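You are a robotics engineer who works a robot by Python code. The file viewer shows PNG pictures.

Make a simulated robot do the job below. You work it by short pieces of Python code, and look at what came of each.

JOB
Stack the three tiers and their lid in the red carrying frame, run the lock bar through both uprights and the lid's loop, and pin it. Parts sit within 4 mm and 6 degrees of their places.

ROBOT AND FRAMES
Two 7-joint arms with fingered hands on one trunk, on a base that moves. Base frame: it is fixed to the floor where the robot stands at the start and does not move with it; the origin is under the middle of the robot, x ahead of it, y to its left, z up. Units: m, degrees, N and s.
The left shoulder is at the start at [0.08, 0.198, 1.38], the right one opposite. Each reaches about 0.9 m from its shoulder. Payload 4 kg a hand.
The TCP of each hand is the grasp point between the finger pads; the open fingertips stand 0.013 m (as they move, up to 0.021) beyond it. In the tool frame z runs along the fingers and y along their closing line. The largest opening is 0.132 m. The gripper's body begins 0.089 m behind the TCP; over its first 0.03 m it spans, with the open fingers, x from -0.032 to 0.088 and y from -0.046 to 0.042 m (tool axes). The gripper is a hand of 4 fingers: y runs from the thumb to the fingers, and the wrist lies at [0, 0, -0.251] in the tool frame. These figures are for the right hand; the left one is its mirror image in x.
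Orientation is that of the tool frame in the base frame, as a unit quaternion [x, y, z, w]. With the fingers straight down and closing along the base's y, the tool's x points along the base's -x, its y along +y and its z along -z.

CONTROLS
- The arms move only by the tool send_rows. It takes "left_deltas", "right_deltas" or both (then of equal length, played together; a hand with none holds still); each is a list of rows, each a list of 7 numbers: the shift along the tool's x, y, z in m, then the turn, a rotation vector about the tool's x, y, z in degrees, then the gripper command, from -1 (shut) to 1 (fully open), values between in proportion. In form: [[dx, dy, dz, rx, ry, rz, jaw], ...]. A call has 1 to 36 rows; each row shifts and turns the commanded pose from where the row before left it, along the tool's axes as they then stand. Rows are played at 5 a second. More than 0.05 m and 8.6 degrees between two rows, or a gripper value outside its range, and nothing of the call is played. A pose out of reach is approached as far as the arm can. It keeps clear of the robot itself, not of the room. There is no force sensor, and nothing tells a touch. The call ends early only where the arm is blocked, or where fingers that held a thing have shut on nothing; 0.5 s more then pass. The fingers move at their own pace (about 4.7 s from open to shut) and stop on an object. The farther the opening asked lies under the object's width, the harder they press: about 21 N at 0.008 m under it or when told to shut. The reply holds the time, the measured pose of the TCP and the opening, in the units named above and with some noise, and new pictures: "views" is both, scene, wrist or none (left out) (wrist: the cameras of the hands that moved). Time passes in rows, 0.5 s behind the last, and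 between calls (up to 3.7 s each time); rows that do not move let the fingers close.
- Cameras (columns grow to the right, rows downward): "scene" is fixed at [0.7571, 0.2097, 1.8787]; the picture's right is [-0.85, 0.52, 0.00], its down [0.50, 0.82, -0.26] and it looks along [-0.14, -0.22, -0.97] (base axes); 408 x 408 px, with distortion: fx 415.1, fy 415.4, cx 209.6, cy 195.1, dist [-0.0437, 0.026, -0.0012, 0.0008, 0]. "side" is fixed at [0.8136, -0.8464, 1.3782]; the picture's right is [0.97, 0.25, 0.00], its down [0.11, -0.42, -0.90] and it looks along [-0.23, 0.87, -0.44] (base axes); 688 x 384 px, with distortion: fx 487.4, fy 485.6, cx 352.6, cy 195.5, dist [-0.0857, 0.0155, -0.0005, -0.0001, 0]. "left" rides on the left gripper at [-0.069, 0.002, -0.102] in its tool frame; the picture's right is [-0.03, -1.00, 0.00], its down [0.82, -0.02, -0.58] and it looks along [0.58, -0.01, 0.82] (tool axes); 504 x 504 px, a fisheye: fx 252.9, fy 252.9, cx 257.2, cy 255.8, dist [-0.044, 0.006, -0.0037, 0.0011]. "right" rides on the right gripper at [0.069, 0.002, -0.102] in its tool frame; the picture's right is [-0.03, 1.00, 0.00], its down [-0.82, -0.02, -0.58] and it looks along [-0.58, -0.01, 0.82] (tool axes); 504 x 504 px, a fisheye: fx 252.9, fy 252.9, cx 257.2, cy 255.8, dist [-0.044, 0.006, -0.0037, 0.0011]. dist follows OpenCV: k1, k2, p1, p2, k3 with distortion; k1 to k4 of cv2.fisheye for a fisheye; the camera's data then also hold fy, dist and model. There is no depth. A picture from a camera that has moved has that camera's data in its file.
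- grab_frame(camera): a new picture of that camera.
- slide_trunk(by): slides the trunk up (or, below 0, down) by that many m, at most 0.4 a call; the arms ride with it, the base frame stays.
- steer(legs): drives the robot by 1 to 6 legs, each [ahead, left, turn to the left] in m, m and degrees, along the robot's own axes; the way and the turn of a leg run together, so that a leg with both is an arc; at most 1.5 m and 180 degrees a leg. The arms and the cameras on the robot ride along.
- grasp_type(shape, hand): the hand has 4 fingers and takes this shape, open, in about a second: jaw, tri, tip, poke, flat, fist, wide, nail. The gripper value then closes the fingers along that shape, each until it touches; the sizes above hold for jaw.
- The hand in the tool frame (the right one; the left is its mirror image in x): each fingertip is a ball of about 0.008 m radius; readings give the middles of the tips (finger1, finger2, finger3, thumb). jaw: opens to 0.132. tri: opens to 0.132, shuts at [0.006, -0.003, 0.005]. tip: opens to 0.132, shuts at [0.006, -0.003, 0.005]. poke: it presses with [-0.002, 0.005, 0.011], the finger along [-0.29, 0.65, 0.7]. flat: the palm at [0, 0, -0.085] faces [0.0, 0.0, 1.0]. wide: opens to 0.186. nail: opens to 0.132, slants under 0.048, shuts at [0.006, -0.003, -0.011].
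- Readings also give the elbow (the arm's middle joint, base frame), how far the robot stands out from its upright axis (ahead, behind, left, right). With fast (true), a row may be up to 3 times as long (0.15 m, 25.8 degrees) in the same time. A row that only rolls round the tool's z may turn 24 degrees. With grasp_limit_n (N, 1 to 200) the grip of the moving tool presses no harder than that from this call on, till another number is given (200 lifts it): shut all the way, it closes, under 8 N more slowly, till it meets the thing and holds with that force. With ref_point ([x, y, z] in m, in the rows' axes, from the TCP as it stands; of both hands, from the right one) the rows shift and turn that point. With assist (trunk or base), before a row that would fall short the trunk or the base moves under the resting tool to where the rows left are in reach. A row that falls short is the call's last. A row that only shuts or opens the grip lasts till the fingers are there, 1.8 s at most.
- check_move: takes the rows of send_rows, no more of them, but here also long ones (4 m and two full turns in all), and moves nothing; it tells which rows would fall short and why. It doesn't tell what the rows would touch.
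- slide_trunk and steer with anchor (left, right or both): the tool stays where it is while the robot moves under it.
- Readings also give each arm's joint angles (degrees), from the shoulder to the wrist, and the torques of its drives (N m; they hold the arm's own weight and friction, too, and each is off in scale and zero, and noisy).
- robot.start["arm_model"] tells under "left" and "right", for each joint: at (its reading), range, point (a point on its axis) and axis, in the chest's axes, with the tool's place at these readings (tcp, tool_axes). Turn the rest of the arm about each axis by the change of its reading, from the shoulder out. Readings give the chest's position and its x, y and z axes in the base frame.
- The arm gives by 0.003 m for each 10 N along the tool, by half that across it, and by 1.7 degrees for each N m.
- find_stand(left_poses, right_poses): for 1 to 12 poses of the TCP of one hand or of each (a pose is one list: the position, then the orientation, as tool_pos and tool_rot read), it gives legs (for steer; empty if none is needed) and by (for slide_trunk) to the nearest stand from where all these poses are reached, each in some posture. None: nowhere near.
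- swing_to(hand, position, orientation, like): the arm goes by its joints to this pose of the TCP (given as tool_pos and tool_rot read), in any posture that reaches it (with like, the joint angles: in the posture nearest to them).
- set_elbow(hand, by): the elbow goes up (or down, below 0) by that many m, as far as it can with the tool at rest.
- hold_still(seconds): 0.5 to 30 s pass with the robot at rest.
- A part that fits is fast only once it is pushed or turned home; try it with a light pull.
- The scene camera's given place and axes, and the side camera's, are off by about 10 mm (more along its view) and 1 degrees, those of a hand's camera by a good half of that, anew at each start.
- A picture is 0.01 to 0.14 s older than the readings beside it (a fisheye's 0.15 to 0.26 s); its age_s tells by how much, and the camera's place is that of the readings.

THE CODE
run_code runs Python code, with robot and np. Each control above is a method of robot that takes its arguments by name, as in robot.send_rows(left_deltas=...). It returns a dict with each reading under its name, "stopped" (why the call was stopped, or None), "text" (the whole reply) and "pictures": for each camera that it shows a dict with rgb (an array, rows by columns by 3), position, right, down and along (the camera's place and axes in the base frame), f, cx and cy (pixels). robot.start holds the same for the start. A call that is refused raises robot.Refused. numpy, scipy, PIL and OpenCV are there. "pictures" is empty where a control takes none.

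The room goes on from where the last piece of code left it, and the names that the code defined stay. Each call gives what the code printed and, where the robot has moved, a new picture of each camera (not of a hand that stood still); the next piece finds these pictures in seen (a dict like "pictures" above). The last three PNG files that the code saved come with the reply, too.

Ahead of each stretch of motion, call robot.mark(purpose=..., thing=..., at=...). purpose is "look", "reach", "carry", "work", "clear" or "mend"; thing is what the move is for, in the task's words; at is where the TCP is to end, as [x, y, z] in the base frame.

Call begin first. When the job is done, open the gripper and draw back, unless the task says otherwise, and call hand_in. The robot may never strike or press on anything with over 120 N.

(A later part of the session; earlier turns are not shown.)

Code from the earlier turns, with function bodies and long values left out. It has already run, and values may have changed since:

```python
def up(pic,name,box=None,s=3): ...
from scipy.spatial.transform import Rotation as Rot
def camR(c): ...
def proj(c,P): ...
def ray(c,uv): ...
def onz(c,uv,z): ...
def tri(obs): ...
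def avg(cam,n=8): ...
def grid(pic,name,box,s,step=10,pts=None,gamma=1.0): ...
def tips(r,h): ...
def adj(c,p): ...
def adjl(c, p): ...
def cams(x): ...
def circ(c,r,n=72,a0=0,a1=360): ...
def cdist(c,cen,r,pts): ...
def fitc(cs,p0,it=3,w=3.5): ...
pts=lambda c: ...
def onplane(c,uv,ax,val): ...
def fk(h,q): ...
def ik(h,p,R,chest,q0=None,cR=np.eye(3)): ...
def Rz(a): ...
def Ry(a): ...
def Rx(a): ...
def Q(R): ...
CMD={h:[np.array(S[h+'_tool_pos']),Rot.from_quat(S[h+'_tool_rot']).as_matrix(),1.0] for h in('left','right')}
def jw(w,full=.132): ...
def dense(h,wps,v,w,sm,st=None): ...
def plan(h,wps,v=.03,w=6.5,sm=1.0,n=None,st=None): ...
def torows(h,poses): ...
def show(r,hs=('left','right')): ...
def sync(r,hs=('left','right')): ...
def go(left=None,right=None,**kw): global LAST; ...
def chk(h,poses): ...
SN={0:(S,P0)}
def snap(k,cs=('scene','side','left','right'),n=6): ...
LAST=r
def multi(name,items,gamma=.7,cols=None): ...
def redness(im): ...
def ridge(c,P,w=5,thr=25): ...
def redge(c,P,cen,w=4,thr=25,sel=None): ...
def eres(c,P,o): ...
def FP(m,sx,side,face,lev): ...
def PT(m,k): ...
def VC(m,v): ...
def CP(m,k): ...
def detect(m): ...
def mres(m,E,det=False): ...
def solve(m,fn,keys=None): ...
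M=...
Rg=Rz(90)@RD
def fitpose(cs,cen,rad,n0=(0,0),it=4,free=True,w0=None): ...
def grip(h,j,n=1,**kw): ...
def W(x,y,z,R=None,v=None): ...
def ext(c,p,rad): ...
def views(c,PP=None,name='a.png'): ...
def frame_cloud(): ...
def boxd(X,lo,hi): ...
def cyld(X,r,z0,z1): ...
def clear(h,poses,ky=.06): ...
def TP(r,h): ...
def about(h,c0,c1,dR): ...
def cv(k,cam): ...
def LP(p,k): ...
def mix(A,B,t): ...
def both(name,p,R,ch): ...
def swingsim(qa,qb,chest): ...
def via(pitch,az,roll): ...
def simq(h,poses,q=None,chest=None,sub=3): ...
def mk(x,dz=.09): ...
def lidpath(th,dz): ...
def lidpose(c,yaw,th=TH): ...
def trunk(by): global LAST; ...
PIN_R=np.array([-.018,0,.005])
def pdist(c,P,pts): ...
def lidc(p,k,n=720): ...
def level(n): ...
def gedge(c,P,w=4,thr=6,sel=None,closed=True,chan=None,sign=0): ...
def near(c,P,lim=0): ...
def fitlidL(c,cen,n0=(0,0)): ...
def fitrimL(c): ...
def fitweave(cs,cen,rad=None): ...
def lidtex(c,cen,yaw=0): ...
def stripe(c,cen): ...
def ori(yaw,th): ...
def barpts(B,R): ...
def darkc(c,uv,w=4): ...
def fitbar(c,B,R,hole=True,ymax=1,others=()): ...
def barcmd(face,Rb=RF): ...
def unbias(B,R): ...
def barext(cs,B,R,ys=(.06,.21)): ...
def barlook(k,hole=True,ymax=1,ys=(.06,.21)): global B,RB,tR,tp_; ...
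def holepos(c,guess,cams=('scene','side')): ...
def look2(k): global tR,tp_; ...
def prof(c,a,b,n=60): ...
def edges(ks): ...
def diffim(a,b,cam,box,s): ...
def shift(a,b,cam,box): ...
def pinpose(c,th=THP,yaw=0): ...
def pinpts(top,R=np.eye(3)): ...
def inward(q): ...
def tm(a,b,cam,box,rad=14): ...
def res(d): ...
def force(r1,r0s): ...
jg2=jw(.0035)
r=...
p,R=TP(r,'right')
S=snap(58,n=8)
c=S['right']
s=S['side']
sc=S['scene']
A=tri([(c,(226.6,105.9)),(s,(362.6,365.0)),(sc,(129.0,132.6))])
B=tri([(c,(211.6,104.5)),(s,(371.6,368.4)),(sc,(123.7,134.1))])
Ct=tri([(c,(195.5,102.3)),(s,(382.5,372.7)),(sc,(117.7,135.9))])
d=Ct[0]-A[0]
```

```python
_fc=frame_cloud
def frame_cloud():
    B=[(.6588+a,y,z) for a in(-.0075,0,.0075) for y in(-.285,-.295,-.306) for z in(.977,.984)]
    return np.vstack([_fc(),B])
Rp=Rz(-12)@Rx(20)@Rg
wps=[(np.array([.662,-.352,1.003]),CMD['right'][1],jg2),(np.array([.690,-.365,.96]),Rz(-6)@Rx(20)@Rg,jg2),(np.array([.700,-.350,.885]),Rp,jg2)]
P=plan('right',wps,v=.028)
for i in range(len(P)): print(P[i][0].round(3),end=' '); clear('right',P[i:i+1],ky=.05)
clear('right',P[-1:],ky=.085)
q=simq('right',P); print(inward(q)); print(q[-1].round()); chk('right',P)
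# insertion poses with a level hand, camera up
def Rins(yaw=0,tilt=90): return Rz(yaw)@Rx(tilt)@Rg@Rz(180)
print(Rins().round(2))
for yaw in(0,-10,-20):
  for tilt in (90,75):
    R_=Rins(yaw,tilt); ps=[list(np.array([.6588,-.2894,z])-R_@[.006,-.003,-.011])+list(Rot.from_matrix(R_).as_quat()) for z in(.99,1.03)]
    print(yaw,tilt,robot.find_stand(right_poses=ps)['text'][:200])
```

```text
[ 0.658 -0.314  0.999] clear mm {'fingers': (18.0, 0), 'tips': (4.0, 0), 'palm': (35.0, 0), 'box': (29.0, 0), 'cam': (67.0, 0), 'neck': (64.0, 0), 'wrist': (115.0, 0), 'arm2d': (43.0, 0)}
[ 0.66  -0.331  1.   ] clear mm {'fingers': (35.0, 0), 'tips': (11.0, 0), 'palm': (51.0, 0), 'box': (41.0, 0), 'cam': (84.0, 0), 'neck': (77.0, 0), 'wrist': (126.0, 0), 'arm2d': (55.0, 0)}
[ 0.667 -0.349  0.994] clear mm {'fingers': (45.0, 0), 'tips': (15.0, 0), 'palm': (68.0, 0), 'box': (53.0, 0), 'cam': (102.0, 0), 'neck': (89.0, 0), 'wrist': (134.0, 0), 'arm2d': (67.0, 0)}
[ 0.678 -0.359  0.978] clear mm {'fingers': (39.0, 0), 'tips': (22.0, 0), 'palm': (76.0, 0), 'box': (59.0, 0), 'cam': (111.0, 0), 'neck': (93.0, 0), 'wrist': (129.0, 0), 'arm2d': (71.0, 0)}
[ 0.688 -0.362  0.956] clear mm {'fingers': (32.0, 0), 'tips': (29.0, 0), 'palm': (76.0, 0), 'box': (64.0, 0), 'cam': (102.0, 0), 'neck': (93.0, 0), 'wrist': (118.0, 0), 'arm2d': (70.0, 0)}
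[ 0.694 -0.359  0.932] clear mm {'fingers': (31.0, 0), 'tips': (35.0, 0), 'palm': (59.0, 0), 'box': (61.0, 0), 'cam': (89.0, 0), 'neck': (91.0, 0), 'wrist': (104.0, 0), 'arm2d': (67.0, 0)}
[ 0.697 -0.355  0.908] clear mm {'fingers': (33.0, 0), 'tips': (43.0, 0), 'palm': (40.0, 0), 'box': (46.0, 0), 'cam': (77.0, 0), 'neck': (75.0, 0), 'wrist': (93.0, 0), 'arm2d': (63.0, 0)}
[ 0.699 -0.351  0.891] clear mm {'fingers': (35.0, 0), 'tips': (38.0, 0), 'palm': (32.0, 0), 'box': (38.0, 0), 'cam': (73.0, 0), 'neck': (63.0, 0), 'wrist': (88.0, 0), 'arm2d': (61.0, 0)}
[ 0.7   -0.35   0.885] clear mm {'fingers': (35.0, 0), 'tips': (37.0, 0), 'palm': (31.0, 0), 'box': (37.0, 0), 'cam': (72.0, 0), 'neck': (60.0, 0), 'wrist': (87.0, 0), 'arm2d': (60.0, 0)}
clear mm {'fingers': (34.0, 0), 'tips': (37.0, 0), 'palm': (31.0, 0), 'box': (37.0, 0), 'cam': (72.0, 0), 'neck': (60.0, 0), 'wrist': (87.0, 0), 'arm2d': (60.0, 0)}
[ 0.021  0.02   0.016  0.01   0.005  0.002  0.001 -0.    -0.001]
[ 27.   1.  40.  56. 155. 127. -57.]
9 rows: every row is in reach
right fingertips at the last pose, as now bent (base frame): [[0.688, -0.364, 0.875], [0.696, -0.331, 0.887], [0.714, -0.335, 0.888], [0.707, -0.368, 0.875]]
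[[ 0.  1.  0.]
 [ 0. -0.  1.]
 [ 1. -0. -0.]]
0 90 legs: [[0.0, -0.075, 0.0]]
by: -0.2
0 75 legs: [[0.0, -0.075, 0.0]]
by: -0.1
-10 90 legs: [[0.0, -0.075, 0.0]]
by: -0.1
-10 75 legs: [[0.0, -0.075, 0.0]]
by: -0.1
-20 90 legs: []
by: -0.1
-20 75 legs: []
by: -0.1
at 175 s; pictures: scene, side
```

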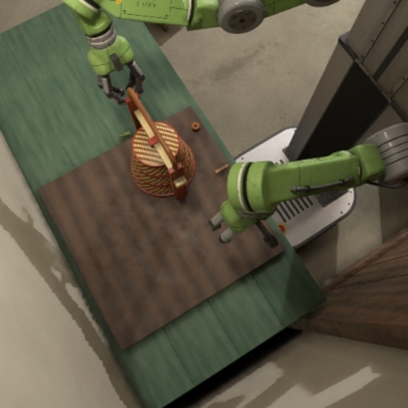

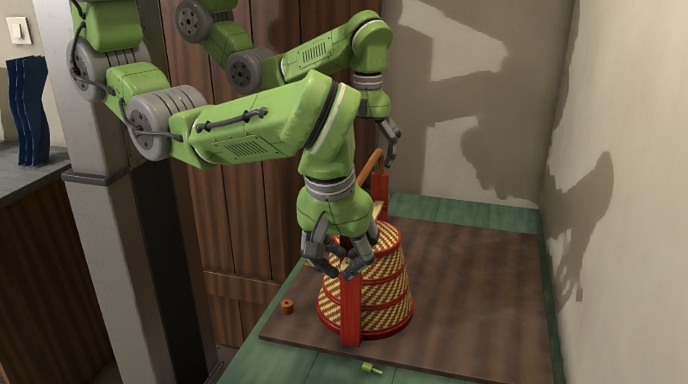

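```python
robot.mark(purpose='mend',thing='pin',at=[.706,-.314,.812])
wps=[(np.array([.662,-.352,1.003]),CMD['right'][1],jw(.02)),(np.array([.690,-.368,.96]),Rz(-6)@Rx(20)@Rg,1.),(np.array([.702,-.355,.885]),Rp,1.)]
P=plan('right',wps,v=.028)
clear('right',P[1:],ky=.085)
r=go(right=P)
r=robot.grasp_type(shape='nail',hand='right'); LAST=r
print(r['time_s'],r['right_shape'],r['right_opening'],r['right_fingertips'])
```

```text
clear mm {'fingers': (35.0, 4), 'tips': (11.0, 0), 'palm': (36.0, 7), 'box': (41.0, 0), 'cam': (78.0, 7), 'neck': (64.0, 7), 'wrist': (92.0, 7), 'arm2d': (55.0, 0)}
t 177.1 stopped None chest [0.2075, -0.0317, 1.3931] out [0.585, 0.275, 0.288, 0.467]
right [0.7027, -0.357, 0.8867] err mm [ 0.7 -2.   1.7] deg [ 0.31 -0.05 -0.04] open 0.1319 q [28.2, 1.8, 40.1, 54.7, 154.7, 126.8, -58.0]
   tq [0.14, 9.64, 13.82, 4.66, 0.27, 0.25, -0.06] tips [[0.0184, 0.074, 0.0045], [-0.0189, 0.0741, 0.0062], [-0.0179, -0.0748, 0.0052], [0.0182, -0.0739, 0.005]]
178.0 nail 0.1319 [[0.0184, 0.074, 0.0045], [-0.0189, 0.0741, 0.0062], [-0.0179, -0.0748, 0.0052], [0.0182, -0.0739, 0.005]]
at 178 s; pictures: scene, right, side
```

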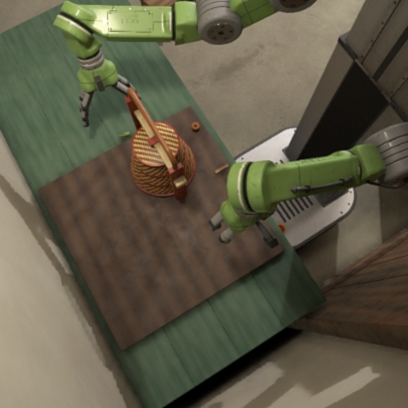

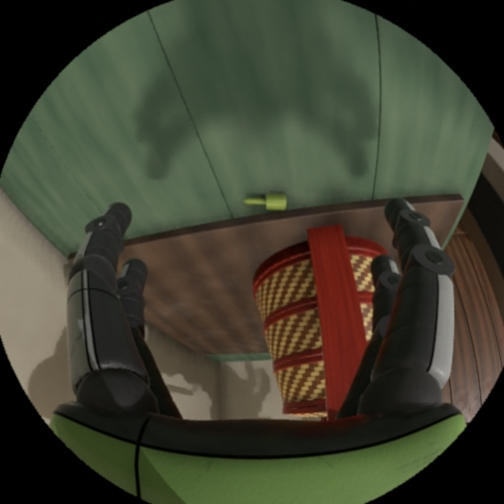

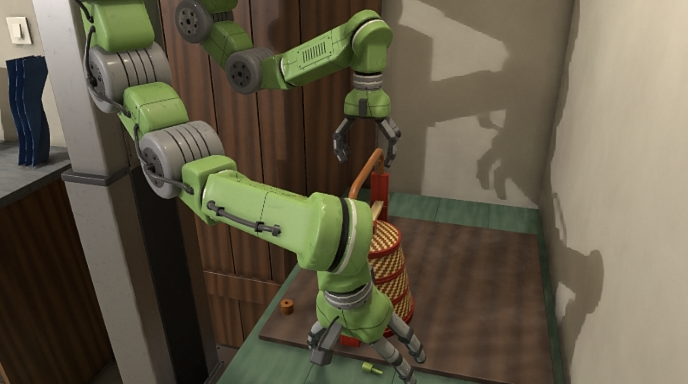

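```python
S=snap(59,cs=('right',),n=6)
P=plan('right',[(np.array([.703,-.350,.868]),Rp,jw(.046))],v=.006)
r=go(right=P)
S=snap(60,cs=('scene','side','right'),n=6); c=S['right']; s=S['side']; sc=S['scene']
multi('/tmp/a.png',[(c,(150,150,370,310),5,None,10)],gamma=.7)
```

```text
t 179.4 stopped None chest [0.2075, -0.0316, 1.3931] out [0.575, 0.275, 0.288, 0.462]
right [0.7024, -0.3521, 0.8679] err mm [-0.6 -2.1 -0.1] deg [ 0.31 -0.05 -0.04] open 0.0615 q [27.7, 2.5, 37.3, 54.2, 157.0, 122.8, -55.8]
   tq [-0.04, 9.44, 13.39, 4.64, 0.29, 0.18, -0.07] tips [[0.0176, 0.0328, -0.0082], [-0.0178, 0.0322, -0.0079], [-0.0176, -0.0328, -0.0076], [0.0183, -0.0438, 0.0046]]
at 180 s; pictures: scene, right, side, a.png
```

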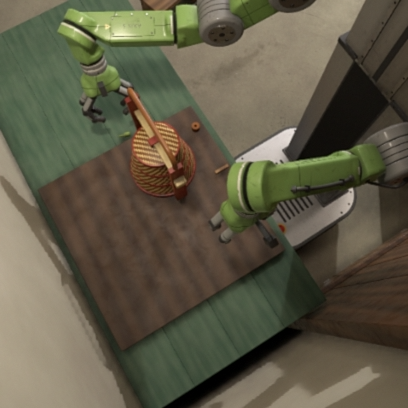

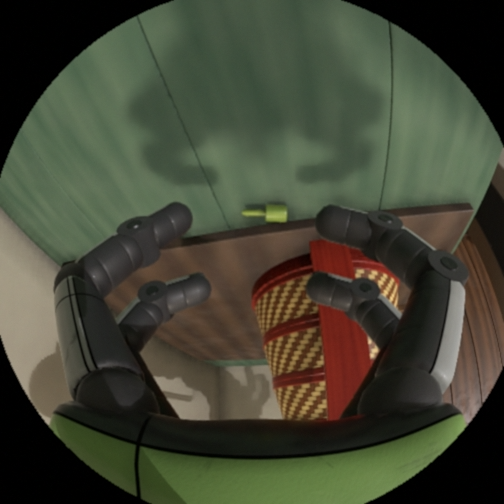

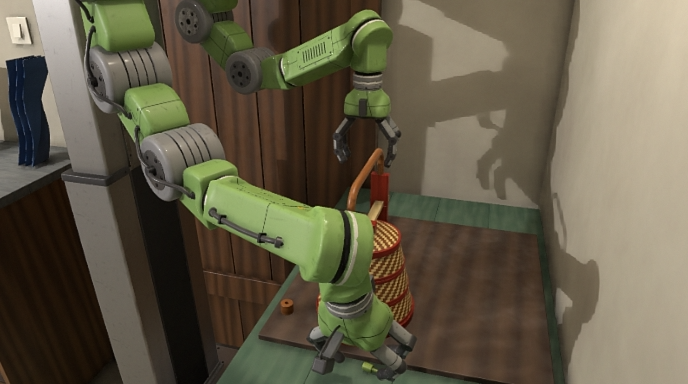

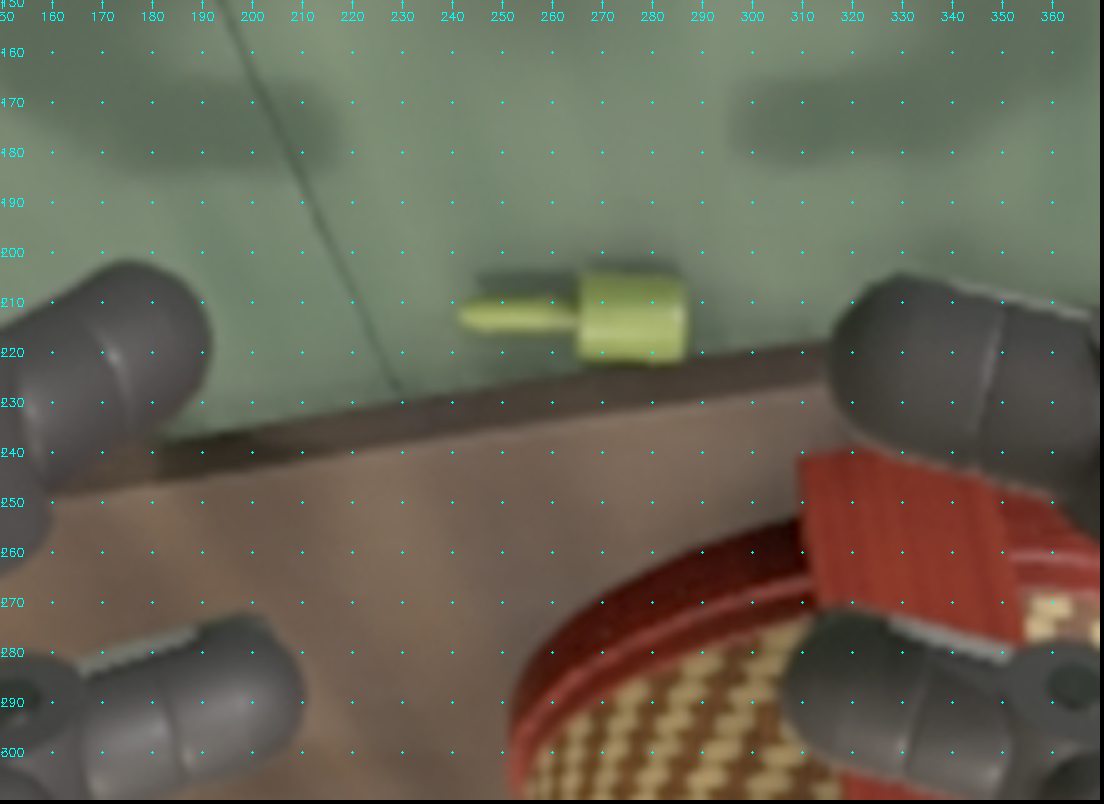

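```python
g=robot.grab_frame(camera='right'); print(g['text'][:1500])
S=snap(61,cs=('scene','side','right'),n=6); c=S['right']; s=S['side']; sc=S['scene']
multi('/tmp/a.png',[(c,(150,180,370,310),5,None,10)],gamma=.7)
multi('/tmp/b.png',[(c,(232,195,298,235),14,None,5),(cv(59,'right'),(232,185,298,225),14,None,5)],gamma=.9,cols=1)
print({k:(type(v).__name__) for k,v in robot.start.items()})
```

```text
taken
{'stopped': 'NoneType', 'text': 'str', 'time_s': 'float', 'left_tool_pos': 'list', 'left_tool_rot': 'list', 'left_opening': 'float', 'left_shape': 'str', 'left_fingertips': 'list', 'left_joint angles': 'list', 'left_joint torques': 'list', 'left_elbow': 'list', 'right_tool_pos': 'list', 'right_tool_rot': 'list', 'right_opening': 'float', 'right_shape': 'str', 'right_fingertips': 'list', 'right_joint angles': 'list', 'right_joint torques': 'list', 'right_elbow': 'list', 'trunk travel left (down, up)': 'list', 'robot x, y, heading': 'list', 'stands out': 'list', 'chest position': 'list', 'chest axes': 'list', 'pictures': 'dict', 'arm_model': 'dict'}
at 180 s; pictures: a.png, b.png
```

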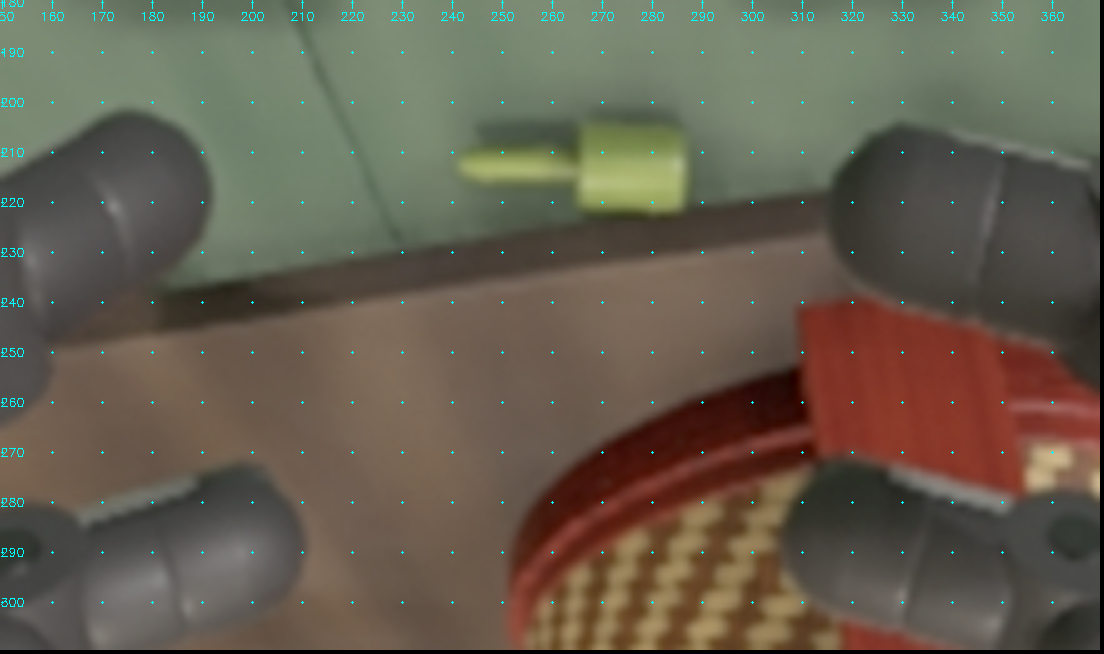

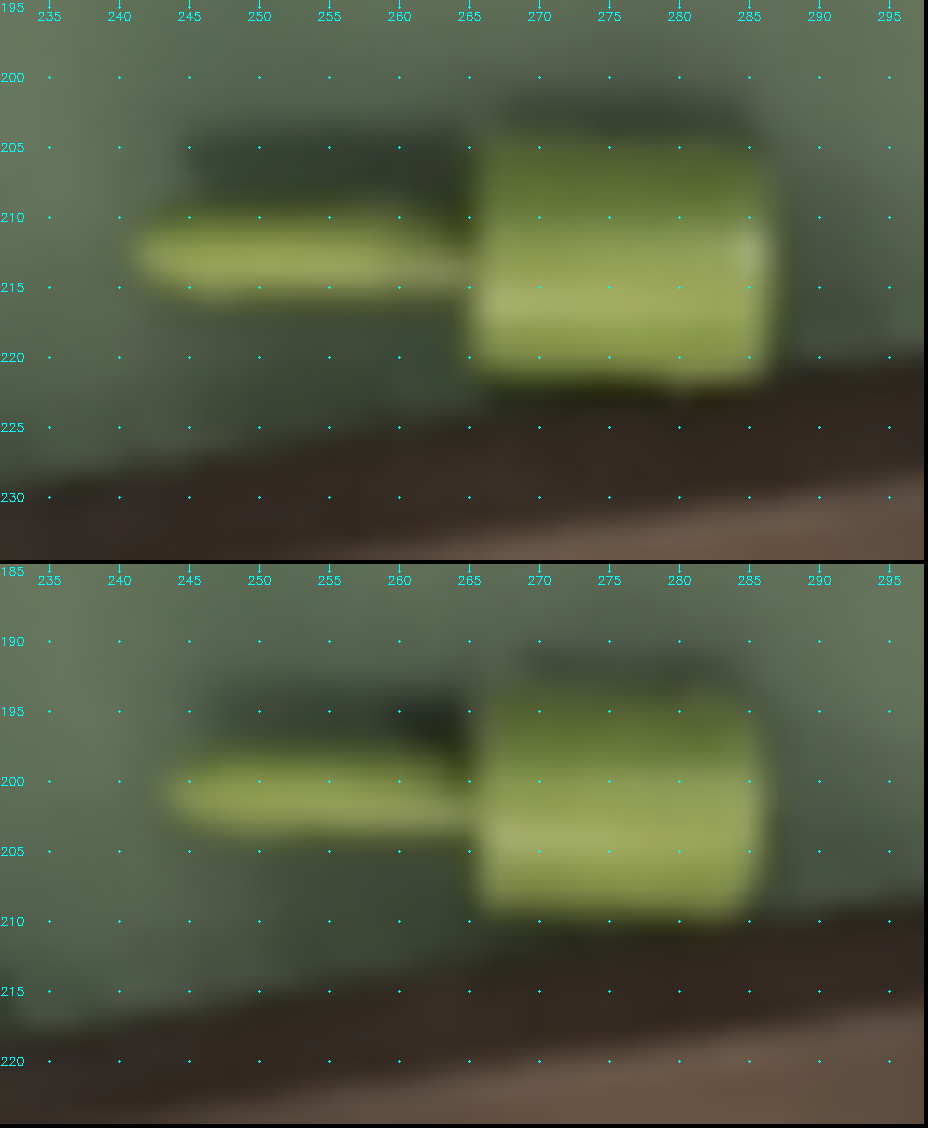

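```python
c59=cv(59,'right'); s58=cv(58,'side'); sc58=cv(58,'scene')
for nm,u61,u59,us,usc in [('end',(286.3,213.2),(285.3,201.6),(362.6,365.0),(129.0,132.6)),('sh',(265.3,212.9),(265.7,201.4),(371.6,368.4),(123.7,134.1)),('tip',(241.0,212.6),(243.2,201.0),(382.5,372.7),(117.7,135.9))]:
    print(nm,tri([(c,u61),(c59,u59),(s58,us),(sc58,usc)])[0].round(4),[onz(k,u,.8063)[0,:2].round(4) for k,u in((c,u61),(c59,u59),(s58,us),(sc58,usc))])
print('edge top',onz(c,[(200,244.3),(260,233.8),(300,228.3)],.812).round(4),'foot',onz(c,[(200,234.7),(240,228.5),(300,219.2)],.800).round(4))
RNG=np.array(robot.start['arm_model']['right']['range'])
def Rpick(psi,beta): # camera up, fingers along the pin
    return Rz(psi+90)@Rx(-beta)@Rg
print(Rpick(0,65).round(2))
def path_q(wps,chest=None,st=None):
    P=plan('right',wps,v=.03,st=st); return P,simq('right',P,chest=chest)
for dz in (0,-.1):
  for psi in(-14,0,20,45):
    for beta in(55,65):
        R_=Rpick(psi,beta); tp=np.array([.70,-.375,.8085])-R_@PIN_R
        P,q=path_q([(np.array([.70,-.40,.88]),Rz(psi/2+40)@Rg,0),(tp+[0,0,.04],R_,0),(tp,R_,0)],chest=np.array(LAST['chest position'])+[0,0,dz])
        print(dz,psi,beta,q[-1].round(),'min',q.min(0).round(),'max',q.max(0).round(),inward(q).max(), robot.find_stand(right_poses=[list(tp)+list(Rot.from_matrix(R_).as_quat())])['text'].replace('\n',' ') if dz==0 else '')
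```

```text
end [ 0.6895 -0.3101  0.8085] [array([ 0.689, -0.308]), array([ 0.6885, -0.3074]), array([ 0.6892, -0.3082]), array([ 0.6909, -0.3113])]
sh [ 0.7048 -0.3138  0.8085] [array([ 0.7047, -0.312 ]), array([ 0.7043, -0.3112]), array([ 0.7046, -0.3117]), array([ 0.7057, -0.3152])]
tip [ 0.7224 -0.3181  0.808 ] [array([ 0.7226, -0.3168]), array([ 0.7222, -0.3161]), array([ 0.723 , -0.3163]), array([ 0.7225, -0.3193])]
edge top [[ 0.7657 -0.2946  0.812 ]
 [ 0.7127 -0.2953  0.812 ]
 [ 0.6804 -0.2946  0.812 ]] foot [[ 0.7678 -0.2935  0.8   ]
 [ 0.7308 -0.2923  0.8   ]
 [ 0.6793 -0.292   0.8   ]]
[[ 0.42 -0.    0.91]
 [-0.   -1.   -0.  ]
 [ 0.91 -0.   -0.42]]
0 -14 55 [  24.  -27.   24.   80.  194.   28. -122.] min [  19.  -31.   24.   51.  140.   28. -122.] max [ 27.   3.  46.  86. 194. 124. -57.] 0.034 legs: [] by: 0.0
0 -14 65 [  25.  -20.    6.   85.  232.   14. -153.] min [  19.  -32.    6.   51.  140.   14. -153.] max [ 27.   3.  46.  87. 232. 124. -57.] 0.034 legs: [] by: 0.0
0 0 55 [  34.  -23.   23.   78.  216.   45. -164.] min [  22.  -29.   23.   51.  141.   45. -164.] max [ 34.   3.  47.  84. 216. 124. -57.] 0.043 legs: [] by: 0.0
0 0 65 [  38.  -19.   12.   78.  242.   41. -188.] min [  22.  -30.   12.   51.  141.   41. -188.] max [ 38.   3.  47.  86. 242. 124. -57.] 0.044 legs: [] by: 0.0
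0 20 55 [  44.  -16.   26.   66.  217.   72. -196.] min [  23.  -24.   26.   50.  141.   72. -196.] max [ 44.   3.  48.  77. 217. 124. -57.] 0.042 legs: [] by: -0.1
0 20 65 [  48.  -12.   19.   63.  231.   74. -210.] min [  23.  -26.   19.   50.  141.   70. -210.] max [ 48.   3.  48.  79. 231. 124. -57.] 0.045 legs: [] by: -0.1
0 45 55 [  47.    1.   27.   45.  206.   98. -225.] min [  23.  -17.   27.   45.  141.   95. -225.] max [ 47.   4.  49.  66. 206. 124. -57.] 0.029 legs: [] by: -0.1
0 45 65 [  50.    9.   18.   37.  214.  101. -236.] min [  23.  -18.   18.   37.  141.   93. -236.] max [ 50.   9.  49.  67. 214. 124. -57.] 0.033 legs: [] by: -0.2
-0.1 -14 55 [  24.  -38.   38.   92.  181.   45. -118.] min [  19.  -40.   38.   47.  129.   45. -118.] max [ 27.  -2.  66.  96. 181. 145. -68.] 0.043 
-0.1 -14 65 [  25.  -37.   30.   94.  198.   28. -125.] min [  19.  -41.   30.   47.  129.   28. -125.] max [ 27.  -2.  66.  98. 198. 145. -68.] 0.045 
-0.1 0 55 [  34.  -35.   40.   88.  202.   58. -153.] min [  22.  -38.   40.   46.  129.   58. -153.] max [ 34.  -2.  67.  92. 202. 145. -68.] 0.057 
-0.1 0 65 [  38.  -33.   31.   90.  222.   50. -168.] min [  22.  -39.   31.   46.  129.   50. -168.] max [ 38.  -2.  67.  95. 222. 145. -68.] 0.061 
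-0.1 20 55 [  44.  -28.   46.   74.  208.   83. -186.] min [  23.  -33.   46.   44.  130.   83. -186.] max [ 44.  -2.  69.  81. 208. 145. -68.] 0.059 
-0.1 20 65 [  48.  -26.   39.   74.  221.   81. -197.] min [  23.  -35.   39.   44.  130.   81. -197.] max [ 48.  -2.  69.  84. 221. 145. -68.] 0.063 
-0.1 45 55 [  47.  -13.   50.   50.  200.  110. -218.] min [  23.  -25.   50.   42.  130.  109. -218.] max [ 47.  -2.  71.  65. 200. 145. -68.] 0.045 
-0.1 45 65 [  50.   -9.   43.   48.  208.  111. -225.] min [  23.  -27.   43.   42.  130.  106. -225.] max [ 50.  -2.  71.  68. 208. 145. -68.] 0.049
at 180 s; pictures: scene, side
```

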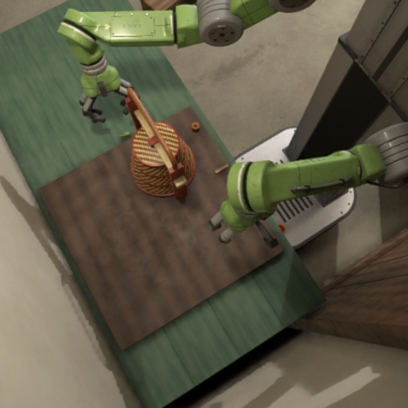

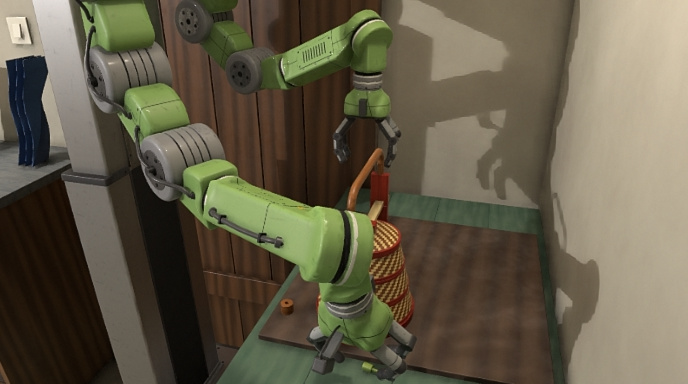

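```python
for xy in [(.68,-.42),(.72,-.42),(.66,-.46),(.72,-.47)]:
  for psi in(-30,-40,-50,-60,-75):
    for beta in(55,65):
        R_=Rpick(psi,beta); tp=np.array([*xy,.8105])-R_@PIN_R
        P,q=path_q([(np.array([xy[0],xy[1],.86]),Rz(psi/2+20)@Rg,0),(tp+[0,0,.04],R_,0),(tp,R_,0)])
        mg=np.minimum(q[-1]-RNG[:,0],RNG[:,1]-q[-1]).min()
        if mg>3:
            print(xy,psi,beta,q[-1].round(),'max q5',q[:,4].max().round(),inward(q).max(),end=' '); clear('right',P[-1:],ky=.055)
```

```text
7.0, 0)}
(0.68, -0.42) -40 65 [ 12. -22.  14.  80. 101.  31. -16.] max q5 156.0 0.016 clear mm {'fingers': (43.0, 0), 'tips': (100.0, 0), 'palm': (41.0, 0), 'box': (79.0, 0), 'cam': (58.0, 0), 'neck': (52.0, 0), 'wrist': (51.0, 0), 'arm2d': (96.0, 0)}
(0.68, -0.42) -50 55 [  8. -23.  25.  76. 115.  51. -34.] max q5 156.0 0.013 clear mm {'fingers': (44.0, 0), 'tips': (102.0, 0), 'palm': (28.0, 0), 'box': (56.0, 0), 'cam': (59.0, 0), 'neck': (29.0, 0), 'wrist': (15.0, 0), 'arm2d': (52.0, 0)}
(0.68, -0.42) -50 65 [  4. -20.  18.  73.  94.  50. -12.] max q5 156.0 0.012 clear mm {'fingers': (39.0, 0), 'tips': (101.0, 0), 'palm': (23.0, 0), 'box': (56.0, 0), 'cam': (48.0, 0), 'neck': (29.0, 0), 'wrist': (26.0, 0), 'arm2d': (70.0, 0)}
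(0.68, -0.42) -60 55 [  4. -19.  26.  70. 106.  65. -27.] max q5 156.0 0.01 clear mm {'fingers': (45.0, 0), 'tips': (106.0, 0), 'palm': (24.0, 0), 'box': (34.0, 0), 'cam': (49.0, 0), 'neck': (5.0, 0), 'wrist': (0.0, 0), 'arm2d': (26.0, 0)}
(0.68, -0.42) -60 65 [ -1. -16.  21.  66.  90.  66. -11.] max q5 155.0 0.01 clear mm {'fingers': (38.0, 0), 'tips': (105.0, 0), 'palm': (16.0, 0), 'box': (33.0, 0), 'cam': (38.0, 0), 'neck': (5.0, 0), 'wrist': (2.0, 0), 'arm2d': (46.0, 0)}
(0.68, -0.42) -75 55 [ -0. -10.  27.  60.  99.  84. -21.] max q5 156.0 0.006 clear mm {'fingers': (56.0, 0), 'tips': (114.0, 0), 'palm': (27.0, 0), 'box': (15.0, 0), 'cam': (43.0, 0), 'neck': (0.0, 0), 'wrist': (0.0, 0), 'arm2d': (-14.0, 0)}
(0.68, -0.42) -75 65 [ -4.  -6.  22.  54.  86.  86. -10.] max q5 156.0 0.006 clear mm {'fingers': (49.0, 0), 'tips': (113.0, 0), 'palm': (19.0, 0), 'box': (10.0, 0), 'cam': (29.0, 0), 'neck': (0.0, 0), 'wrist': (0.0, 0), 'arm2d': (-8.0, 0)}
(0.72, -0.42) -30 55 [ 19. -21.  24.  75. 152.  29. -72.] max q5 156.0 0.022 clear mm {'fingers': (54.0, 0), 'tips': (108.0, 0), 'palm': (48.0, 0), 'box': (78.0, 0), 'cam': (73.0, 0), 'neck': (48.0, 0), 'wrist': (32.0, 0), 'arm2d': (65.0, 0)}
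(0.72, -0.42) -30 65 [ 18. -17.  11.  78. 122.  15. -36.] max q5 156.0 0.02 clear mm {'fingers': (51.0, 0), 'tips': (107.0, 0), 'palm': (44.0, 0), 'box': (78.0, 0), 'cam': (64.0, 0), 'neck': (51.0, 0), 'wrist': (41.0, 0), 'arm2d': (82.0, 0)}
(0.72, -0.42) -40 55 [ 13. -18.  23.  74. 128.  40. -47.] max q5 156.0 0.013 clear mm {'fingers': (50.0, 0), 'tips': (111.0, 0), 'palm': (36.0, 0), 'box': (56.0, 0), 'cam': (66.0, 0), 'neck': (27.0, 0), 'wrist': (11.0, 0), 'arm2d': (38.0, 0)}
(0.72, -0.42) -40 65 [ 10. -16.  14.  74. 101.  33. -17.] max q5 156.0 0.01 clear mm {'fingers': (44.0, 0), 'tips': (110.0, 0), 'palm': (31.0, 0), 'box': (54.0, 0), 'cam': (54.0, 0), 'neck': (26.0, 0), 'wrist': (13.0, 0), 'arm2d': (56.0, 0)}
(0.72, -0.42) -50 55 [  7. -15.  23.  70. 114.  53. -34.] max q5 156.0 0.007 clear mm {'fingers': (55.0, 0), 'tips': (115.0, 0), 'palm': (29.0, 0), 'box': (37.0, 0), 'cam': (57.0, 0), 'neck': (9.0, 0), 'wrist': (0.0, 0), 'arm2d': (12.0, 0)}
(0.72, -0.42) -50 65 [  4. -13.  17.  67.  94.  50. -13.] max q5 156.0 0.006 clear mm {'fingers': (48.0, 0), 'tips': (114.0, 0), 'palm': (22.0, 0), 'box': (33.0, 0), 'cam': (46.0, 0), 'neck': (0.0, 0), 'wrist': (0.0, 0), 'arm2d': (30.0, 0)}
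(0.72, -0.42) -60 55 [  3. -10.  24.  64. 106.  66. -27.] max q5 156.0 0.004 clear mm {'fingers': (63.0, 0), 'tips': (121.0, 0), 'palm': (34.0, 0), 'box': (25.0, 0), 'cam': (49.0, 0), 'neck': (0.0, 0), 'wrist': (0.0, 0), 'arm2d': (-10.0, 0)}
(0.72, -0.42) -60 65 [ -1.  -8.  19.  60.  90.  66. -11.] max q5 156.0 0.004 clear mm {'fingers': (56.0, 0), 'tips': (120.0, 0), 'palm': (26.0, 0), 'box': (20.0, 0), 'cam': (36.0, 0), 'neck': (0.0, 0), 'wrist': (0.0, 0), 'arm2d': (6.0, 0)}
(0.72, -0.42) -75 55 [ -0.  -1.  23.  53.  99.  83. -20.] max q5 156.0 0.001 clear mm {'fingers': (66.0, 0), 'tips': (124.0, 0), 'palm': (38.0, 0), 'box': (18.0, 0), 'cam': (50.0, 0), 'neck': (0.0, 0), 'wrist': (0.0, 0), 'arm2d': (-37.0, 0)}
(0.72, -0.42) -75 65 [-4.  4. 18. 46. 86. 85. -8.] max q5 156.0 0.001 clear mm {'fingers': (60.0, 0), 'tips': (123.0, 0), 'palm': (30.0, 0), 'box': (12.0, 0), 'cam': (35.0, 0), 'neck': (0.0, 0), 'wrist': (0.0, 0), 'arm2d': (-40.0, 0)}
(0.66, -0.46) -40 55 [ 25. -27.  24.  80. 144.  30. -63.] max q5 156.0 0.035 clear mm {'fingers': (89.0, 0), 'tips': (140.0, 0), 'palm': (86.0, 0), 'box': (122.0, 0), 'cam': (108.0, 0), 'neck': (91.0, 0), 'wrist': (76.0, 0), 'arm2d': (106.0, 0)}
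(0.66, -0.46) -40 65 [ 23. -22.  11.  83. 111.  20. -25.] max q5 156.0 0.032 clear mm {'fingers': (85.0, 0), 'tips': (140.0, 0), 'palm': (85.0, 0), 'box': (122.0, 0), 'cam': (102.0, 0), 'neck': (95.0, 0), 'wrist': (85.0, 0), 'arm2d': (120.0, 0)}
(0.66, -0.46) -50 55 [ 18. -24.  24.  78. 122.  43. -41.] max q5 156.0 0.024 clear mm {'fingers': (84.0, 0), 'tips': (141.0, 0), 'palm': (71.0, 0), 'box': (99.0, 0), 'cam': (99.0, 0), 'neck': (70.0, 0), 'wrist': (54.0, 0), 'arm2d': (76.0, 0)}
(0.66, -0.46) -50 65 [ 14. -21.  16.  77.  98.  39. -14.] max q5 156.0 0.021 clear mm {'fingers': (79.0, 0), 'tips': (140.0, 0), 'palm': (67.0, 0), 'box': (98.0, 0), 'cam': (91.0, 0), 'neck': (70.0, 0), 'wrist': (56.0, 0), 'arm2d': (88.0, 0)}
(0.66, -0.46) -60 55 [ 12. -21.  25.  74. 111.  57. -31.] max q5 156.0 0.017 clear mm {'fingers': (84.0, 0), 'tips': (143.0, 0), 'palm': (63.0, 0), 'box': (78.0, 0), 'cam': (91.0, 0), 'neck': (49.0, 0), 'wrist': (28.0, 0), 'arm2d': (44.0, 0)}
(0.66, -0.46) -60 65 [  8. -18.  19.  70.  92.  57. -12.] max q5 156.0 0.016 clear mm {'fingers': (78.0, 0), 'tips': (143.0, 0), 'palm': (56.0, 0), 'box': (75.0, 0), 'cam': (81.0, 0), 'neck': (43.0, 0), 'wrist': (28.0, 0), 'arm2d': (56.0, 0)}
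(0.66, -0.46) -75 55 [  7. -13.  26.  64. 101.  77. -23.] max q5 156.0 0.011 clear mm {'fingers': (90.0, 0), 'tips': (150.0, 0), 'palm': (63.0, 0), 'box': (55.0, 0), 'cam': (83.0, 0), 'neck': (26.0, 0), 'wrist': (0.0, 0), 'arm2d': (-5.0, 0)}
(0.66, -0.46) -75 65 [  3. -10.  22.  59.  87.  79. -11.] max q5 156.0 0.01 clear mm {'fingers': (83.0, 0), 'tips': (149.0, 0), 'palm': (55.0, 0), 'box': (49.0, 0), 'cam': (69.0, 0), 'neck': (13.0, 0), 'wrist': (0.0, 0), 'arm2d': (8.0, 0)}
(0.72, -0.47) -40 55 [ 22. -15.  22.  72. 139.  33. -59.] max q5 156.0 0.02 clear mm {'fingers': (99.0, 0), 'tips': (157.0, 0), 'palm': (86.0, 0), 'box': (104.0, 0), 'cam': (111.0, 0), 'neck': (65.0, 0), 'wrist': (36.0, 0), 'arm2d': (51.0, 0)}
(0.72, -0.47) -40 65 [ 20. -12.  11.  74. 110.  23. -25.] max q5 156.0 0.018 clear mm {'fingers': (94.0, 0), 'tips': (157.0, 0), 'palm': (81.0, 0), 'box': (101.0, 0), 'cam': (102.0, 0), 'neck': (68.0, 0), 'wrist': (49.0, 0), 'arm2d': (65.0, 0)}
(0.72, -0.47) -50 55 [ 16. -13.  22.  69. 121.  45. -40.] max q5 156.0 0.013 clear mm {'fingers': (100.0, 0), 'tips': (161.0, 0), 'palm': (78.0, 0), 'box': (87.0, 0), 'cam': (104.0, 0), 'neck': (54.0, 0), 'wrist': (7.0, 0), 'arm2d': (21.0, 0)}
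(0.72, -0.47) -50 65 [ 13. -10.  14.  68.  98.  40. -15.] max q5 156.0 0.011 clear mm {'fingers': (93.0, 0), 'tips': (160.0, 0), 'palm': (71.0, 0), 'box': (83.0, 0), 'cam': (94.0, 0), 'neck': (46.0, 0), 'wrist': (16.0, 0), 'arm2d': (31.0, 0)}
(0.72, -0.47) -60 55 [ 12.  -8.  22.  64. 111.  58. -30.] max q5 156.0 0.007 clear mm {'fingers': (106.0, 0), 'tips': (166.0, 0), 'palm': (78.0, 0), 'box': (75.0, 0), 'cam': (99.0, 0), 'neck': (46.0, 0), 'wrist': (0.0, 0), 'arm2d': (-9.0, 0)}
(0.72, -0.47) -60 65 [  8.  -6.  16.  61.  92.  56. -12.] max q5 156.0 0.006 clear mm {'fingers': (99.0, 0), 'tips': (165.0, 0), 'palm': (70.0, 0), 'box': (69.0, 0), 'cam': (86.0, 0), 'neck': (33.0, 0), 'wrist': (0.0, 0), 'arm2d': (-4.0, 0)}
(0.72, -0.47) -75 55 [  7.   1.  21.  53. 101.  75. -21.] max q5 156.0 0.002 clear mm {'fingers': (115.0, 0), 'tips': (173.0, 0), 'palm': (86.0, 0), 'box': (66.0, 0), 'cam': (98.0, 0), 'neck': (37.0, 0), 'wrist': (0.0, 0), 'arm2d': (-40.0, 0)}
(0.72, -0.47) -75 65 [ 4.  4. 16. 48. 87. 76. -8.] max q5 156.0 0.001 clear mm {'fingers': (108.0, 0), 'tips': (172.0, 0), 'palm': (78.0, 0), 'box': (60.0, 0), 'cam': (83.0, 0), 'neck': (24.0, 0), 'wrist': (0.0, 0), 'arm2d': (-39.0, 0)}
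at 180 s; pictures: none, as the robot has not moved
```

```python
ch=np.array(LAST['chest position']); q0=np.array(LAST['right_joint angles'])
a,b,pt,ax=fk('right',q0); pt=pt+ch; print(pt.round(3)); print(ax.round(2))
def ring(c_,n_,r_,k=24):
    n_=n_/np.linalg.norm(n_); u=np.cross(n_,[.3,.2,.9]); u/=np.linalg.norm(u); v=np.cross(n_,u); t=np.linspace(0,2*np.pi,k,endpoint=False)
    return c_+r_*(np.outer(np.cos(t),u)+np.outer(np.sin(t),v))
W=pt[5]; fa=ax[4]; tz=b[:,2]
pts=np.vstack([ring(W-d*fa,fa,.035) for d in(0,.04,.08,.14)]+[ring(W+d*tz,tz,.035) for d in(.03,.07,.11)])
multi('/tmp/a.png',[(sc,(40,0,170,130),6,pts,10),(s,(220,160,400,340),4,pts,20)],gamma=.8)
```

```text
[[ 0.286 -0.229  1.493]
 [ 0.286 -0.229  1.393]
 [ 0.293 -0.232  1.226]
 [ 0.413 -0.295  1.12 ]
 [ 0.501 -0.342  1.091]
 [ 0.685 -0.438  1.105]
 [ 0.69  -0.414  1.039]]
[[ 0.   -0.   -1.  ]
 [-0.46 -0.89 -0.  ]
 [-0.46 -0.89 -0.  ]
 [-0.46 -0.89 -0.  ]
 [ 0.88 -0.46  0.07]
 [ 0.83  0.46 -0.3 ]
 [ 0.07  0.33 -0.94]]
at 180 s; pictures: a.png
```

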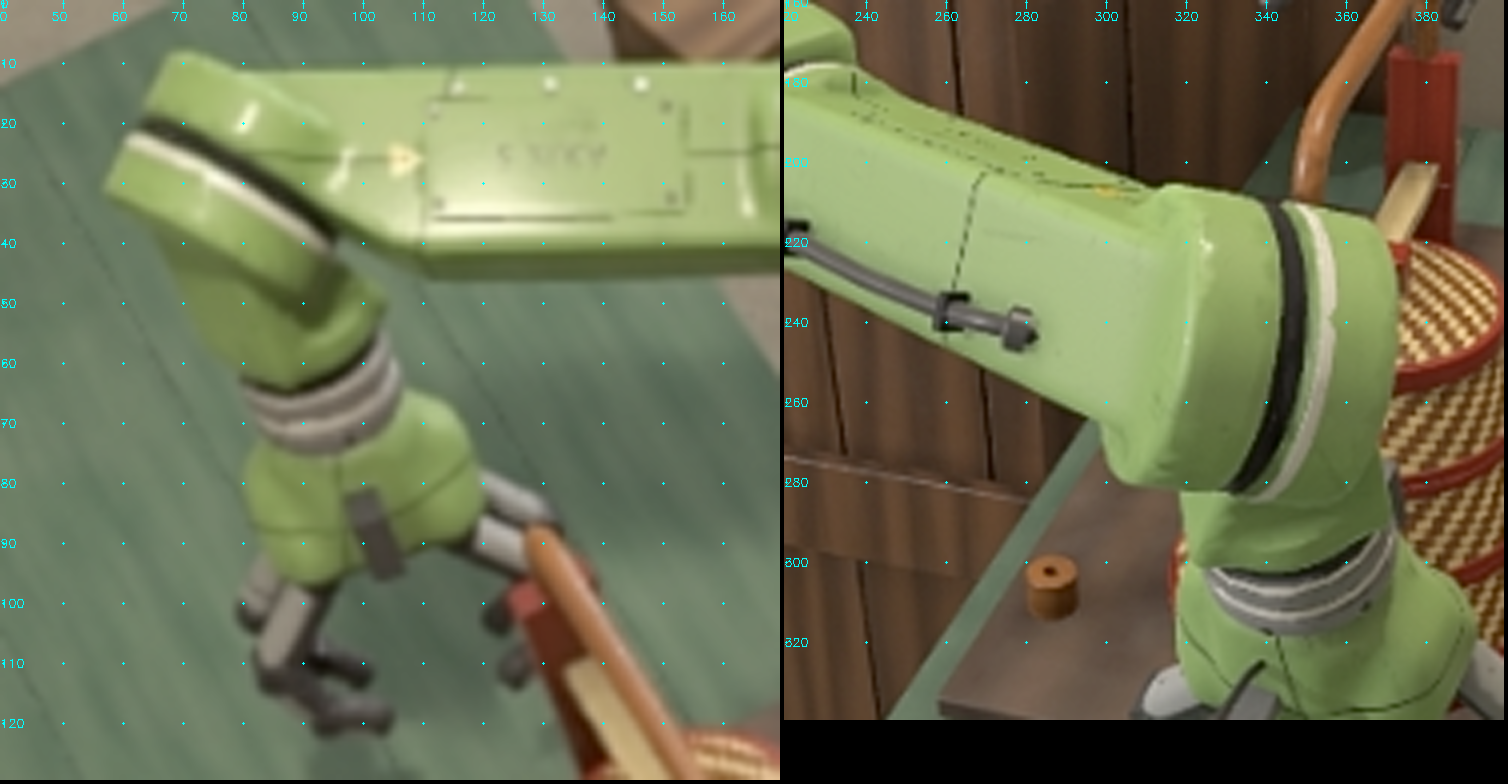

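```python
def armclear(P):
    F=frame_cloud(); ch=np.array(LAST['chest position']); o=[]
    for q in simq('right',P):
        a,b,pt,ax=fk('right',q); W=pt[5]+ch; fa=ax[4]; n=ax[5]-fa*(ax[5]@fa); n/=np.linalg.norm(n)
        X=(F-W)@np.array([fa,n,np.cross(fa,n)]).T; Xt=(F-W)@b
        o.append([boxd(X,[-.25,-.032,-.026],[-.03,.032,.026]),np.linalg.norm(F-W,axis=1).min()-.047,cyld(Xt,.038,0,.075),cyld(Xt,.029,.075,.12)])
    o=np.array(o); print('arm mm',dict(zip(['forearm','wrist','link6','neck'],(o.min(0)*1000).round().tolist())),o.argmin(0)); return o.min()
PC=np.array([.706,-.3141,.8085]); PSI=-13.7
def endpose(c,yaw=-13,lean=2.3): R=Rz(yaw)@Rx(lean)@Rg; return (np.array(c)-R@PIN_R,R)
nrm=Rz(PSI)@[0,1,0]
pre=PC-.014*nrm+[0,0,.008]
P=plan('right',[(*endpose(PC-.022*nrm+[0,0,.03],lean=6),jw(.047)),(*endpose(pre),jw(.047),.007)],v=.02,w=4.5)
print(len(P)); clear('right',P,ky=.085); armclear(P); print(simq('right',P)[-1].round())
G=[(*endpose(PC+[0,0,.003]),jw(.047))]; clear('right',G,ky=.068); armclear(G)
chk('right',P+G)
```

```text
9
clear mm {'fingers': (28.0, 8), 'tips': (34.0, 8), 'palm': (21.0, 4), 'box': (32.0, 8), 'cam': (52.0, 8), 'neck': (20.0, 8), 'wrist': (19.0, 8), 'arm2d': (-6.0, 8)}
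arm mm {'forearm': 20.0, 'wrist': 36.0, 'link6': 23.0, 'neck': 26.0} [8 8 8 8]
[ 17.   0.  34.  57. 147. 110. -40.]
clear mm {'fingers': (14.0, 0), 'tips': (21.0, 0), 'palm': (15.0, 0), 'box': (31.0, 0), 'cam': (46.0, 0), 'neck': (12.0, 0), 'wrist': (13.0, 0), 'arm2d': (-18.0, 0)}
arm mm {'forearm': 9.0, 'wrist': 25.0, 'link6': 13.0, 'neck': 18.0} [0 0 0 0]
10 rows: every row is in reach
right fingertips at the last pose, as now bent (base frame): [[0.668, -0.344, 0.827], [0.677, -0.309, 0.828], [0.736, -0.323, 0.829], [0.73, -0.359, 0.823]]
at 180 s; pictures: scene, side
```

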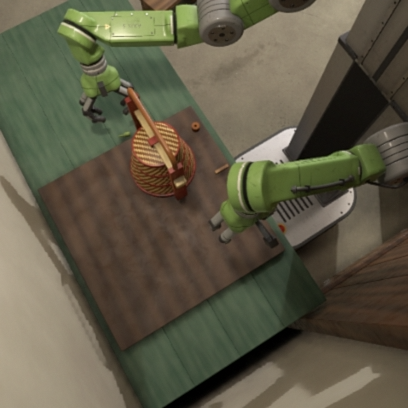

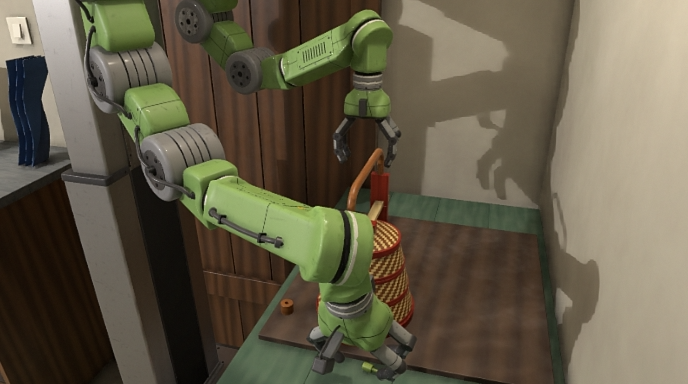

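```python
robot.mark(purpose='mend',thing='pin',at=G[0][0].tolist())
r=robot.grasp_type(shape='jaw',hand='right'); LAST=r; CMD['right'][2]=1.
r=go(right=P,grasp_limit_n=200)
p,R=TP(r,'right'); print('pinch',(p+R@PIN_R).round(4))
S=snap(62,n=6); c=S['right']; s=S['side']; sc=S['scene']
multi('/tmp/a.png',[(c,(170,180,350,330),5,None,10),(sc,(70,50,180,170),6,None,10)],gamma=.7)
multi('/tmp/b.png',[(s,(310,320,420,384),8,None,10),(S['left'],(0,0,504,504),1,None,50)],gamma=.7)
```

```text
t 183.0 stopped None chest [0.2075, -0.0313, 1.3931] out [0.564, 0.275, 0.288, 0.416]
right [0.6999, -0.3467, 0.8217] err mm [ 1.3 -1.3  0.9] deg [-0.06 -0.39  0.08] open 0.0483 q [17.5, 0.1, 33.5, 57.1, 146.7, 110.2, -40.0]
   tq [0.09, 8.8, 13.02, 4.67, 0.02, -0.02, -0.08] tips [[0.018, 0.0311, 0.0052], [-0.0181, 0.0297, 0.0053], [-0.0183, -0.0306, 0.005], [0.0181, -0.0321, 0.0045]]
pinch [ 0.704  -0.329   0.8174]
at 183 s; pictures: scene, right, side, a.png, b.png
```

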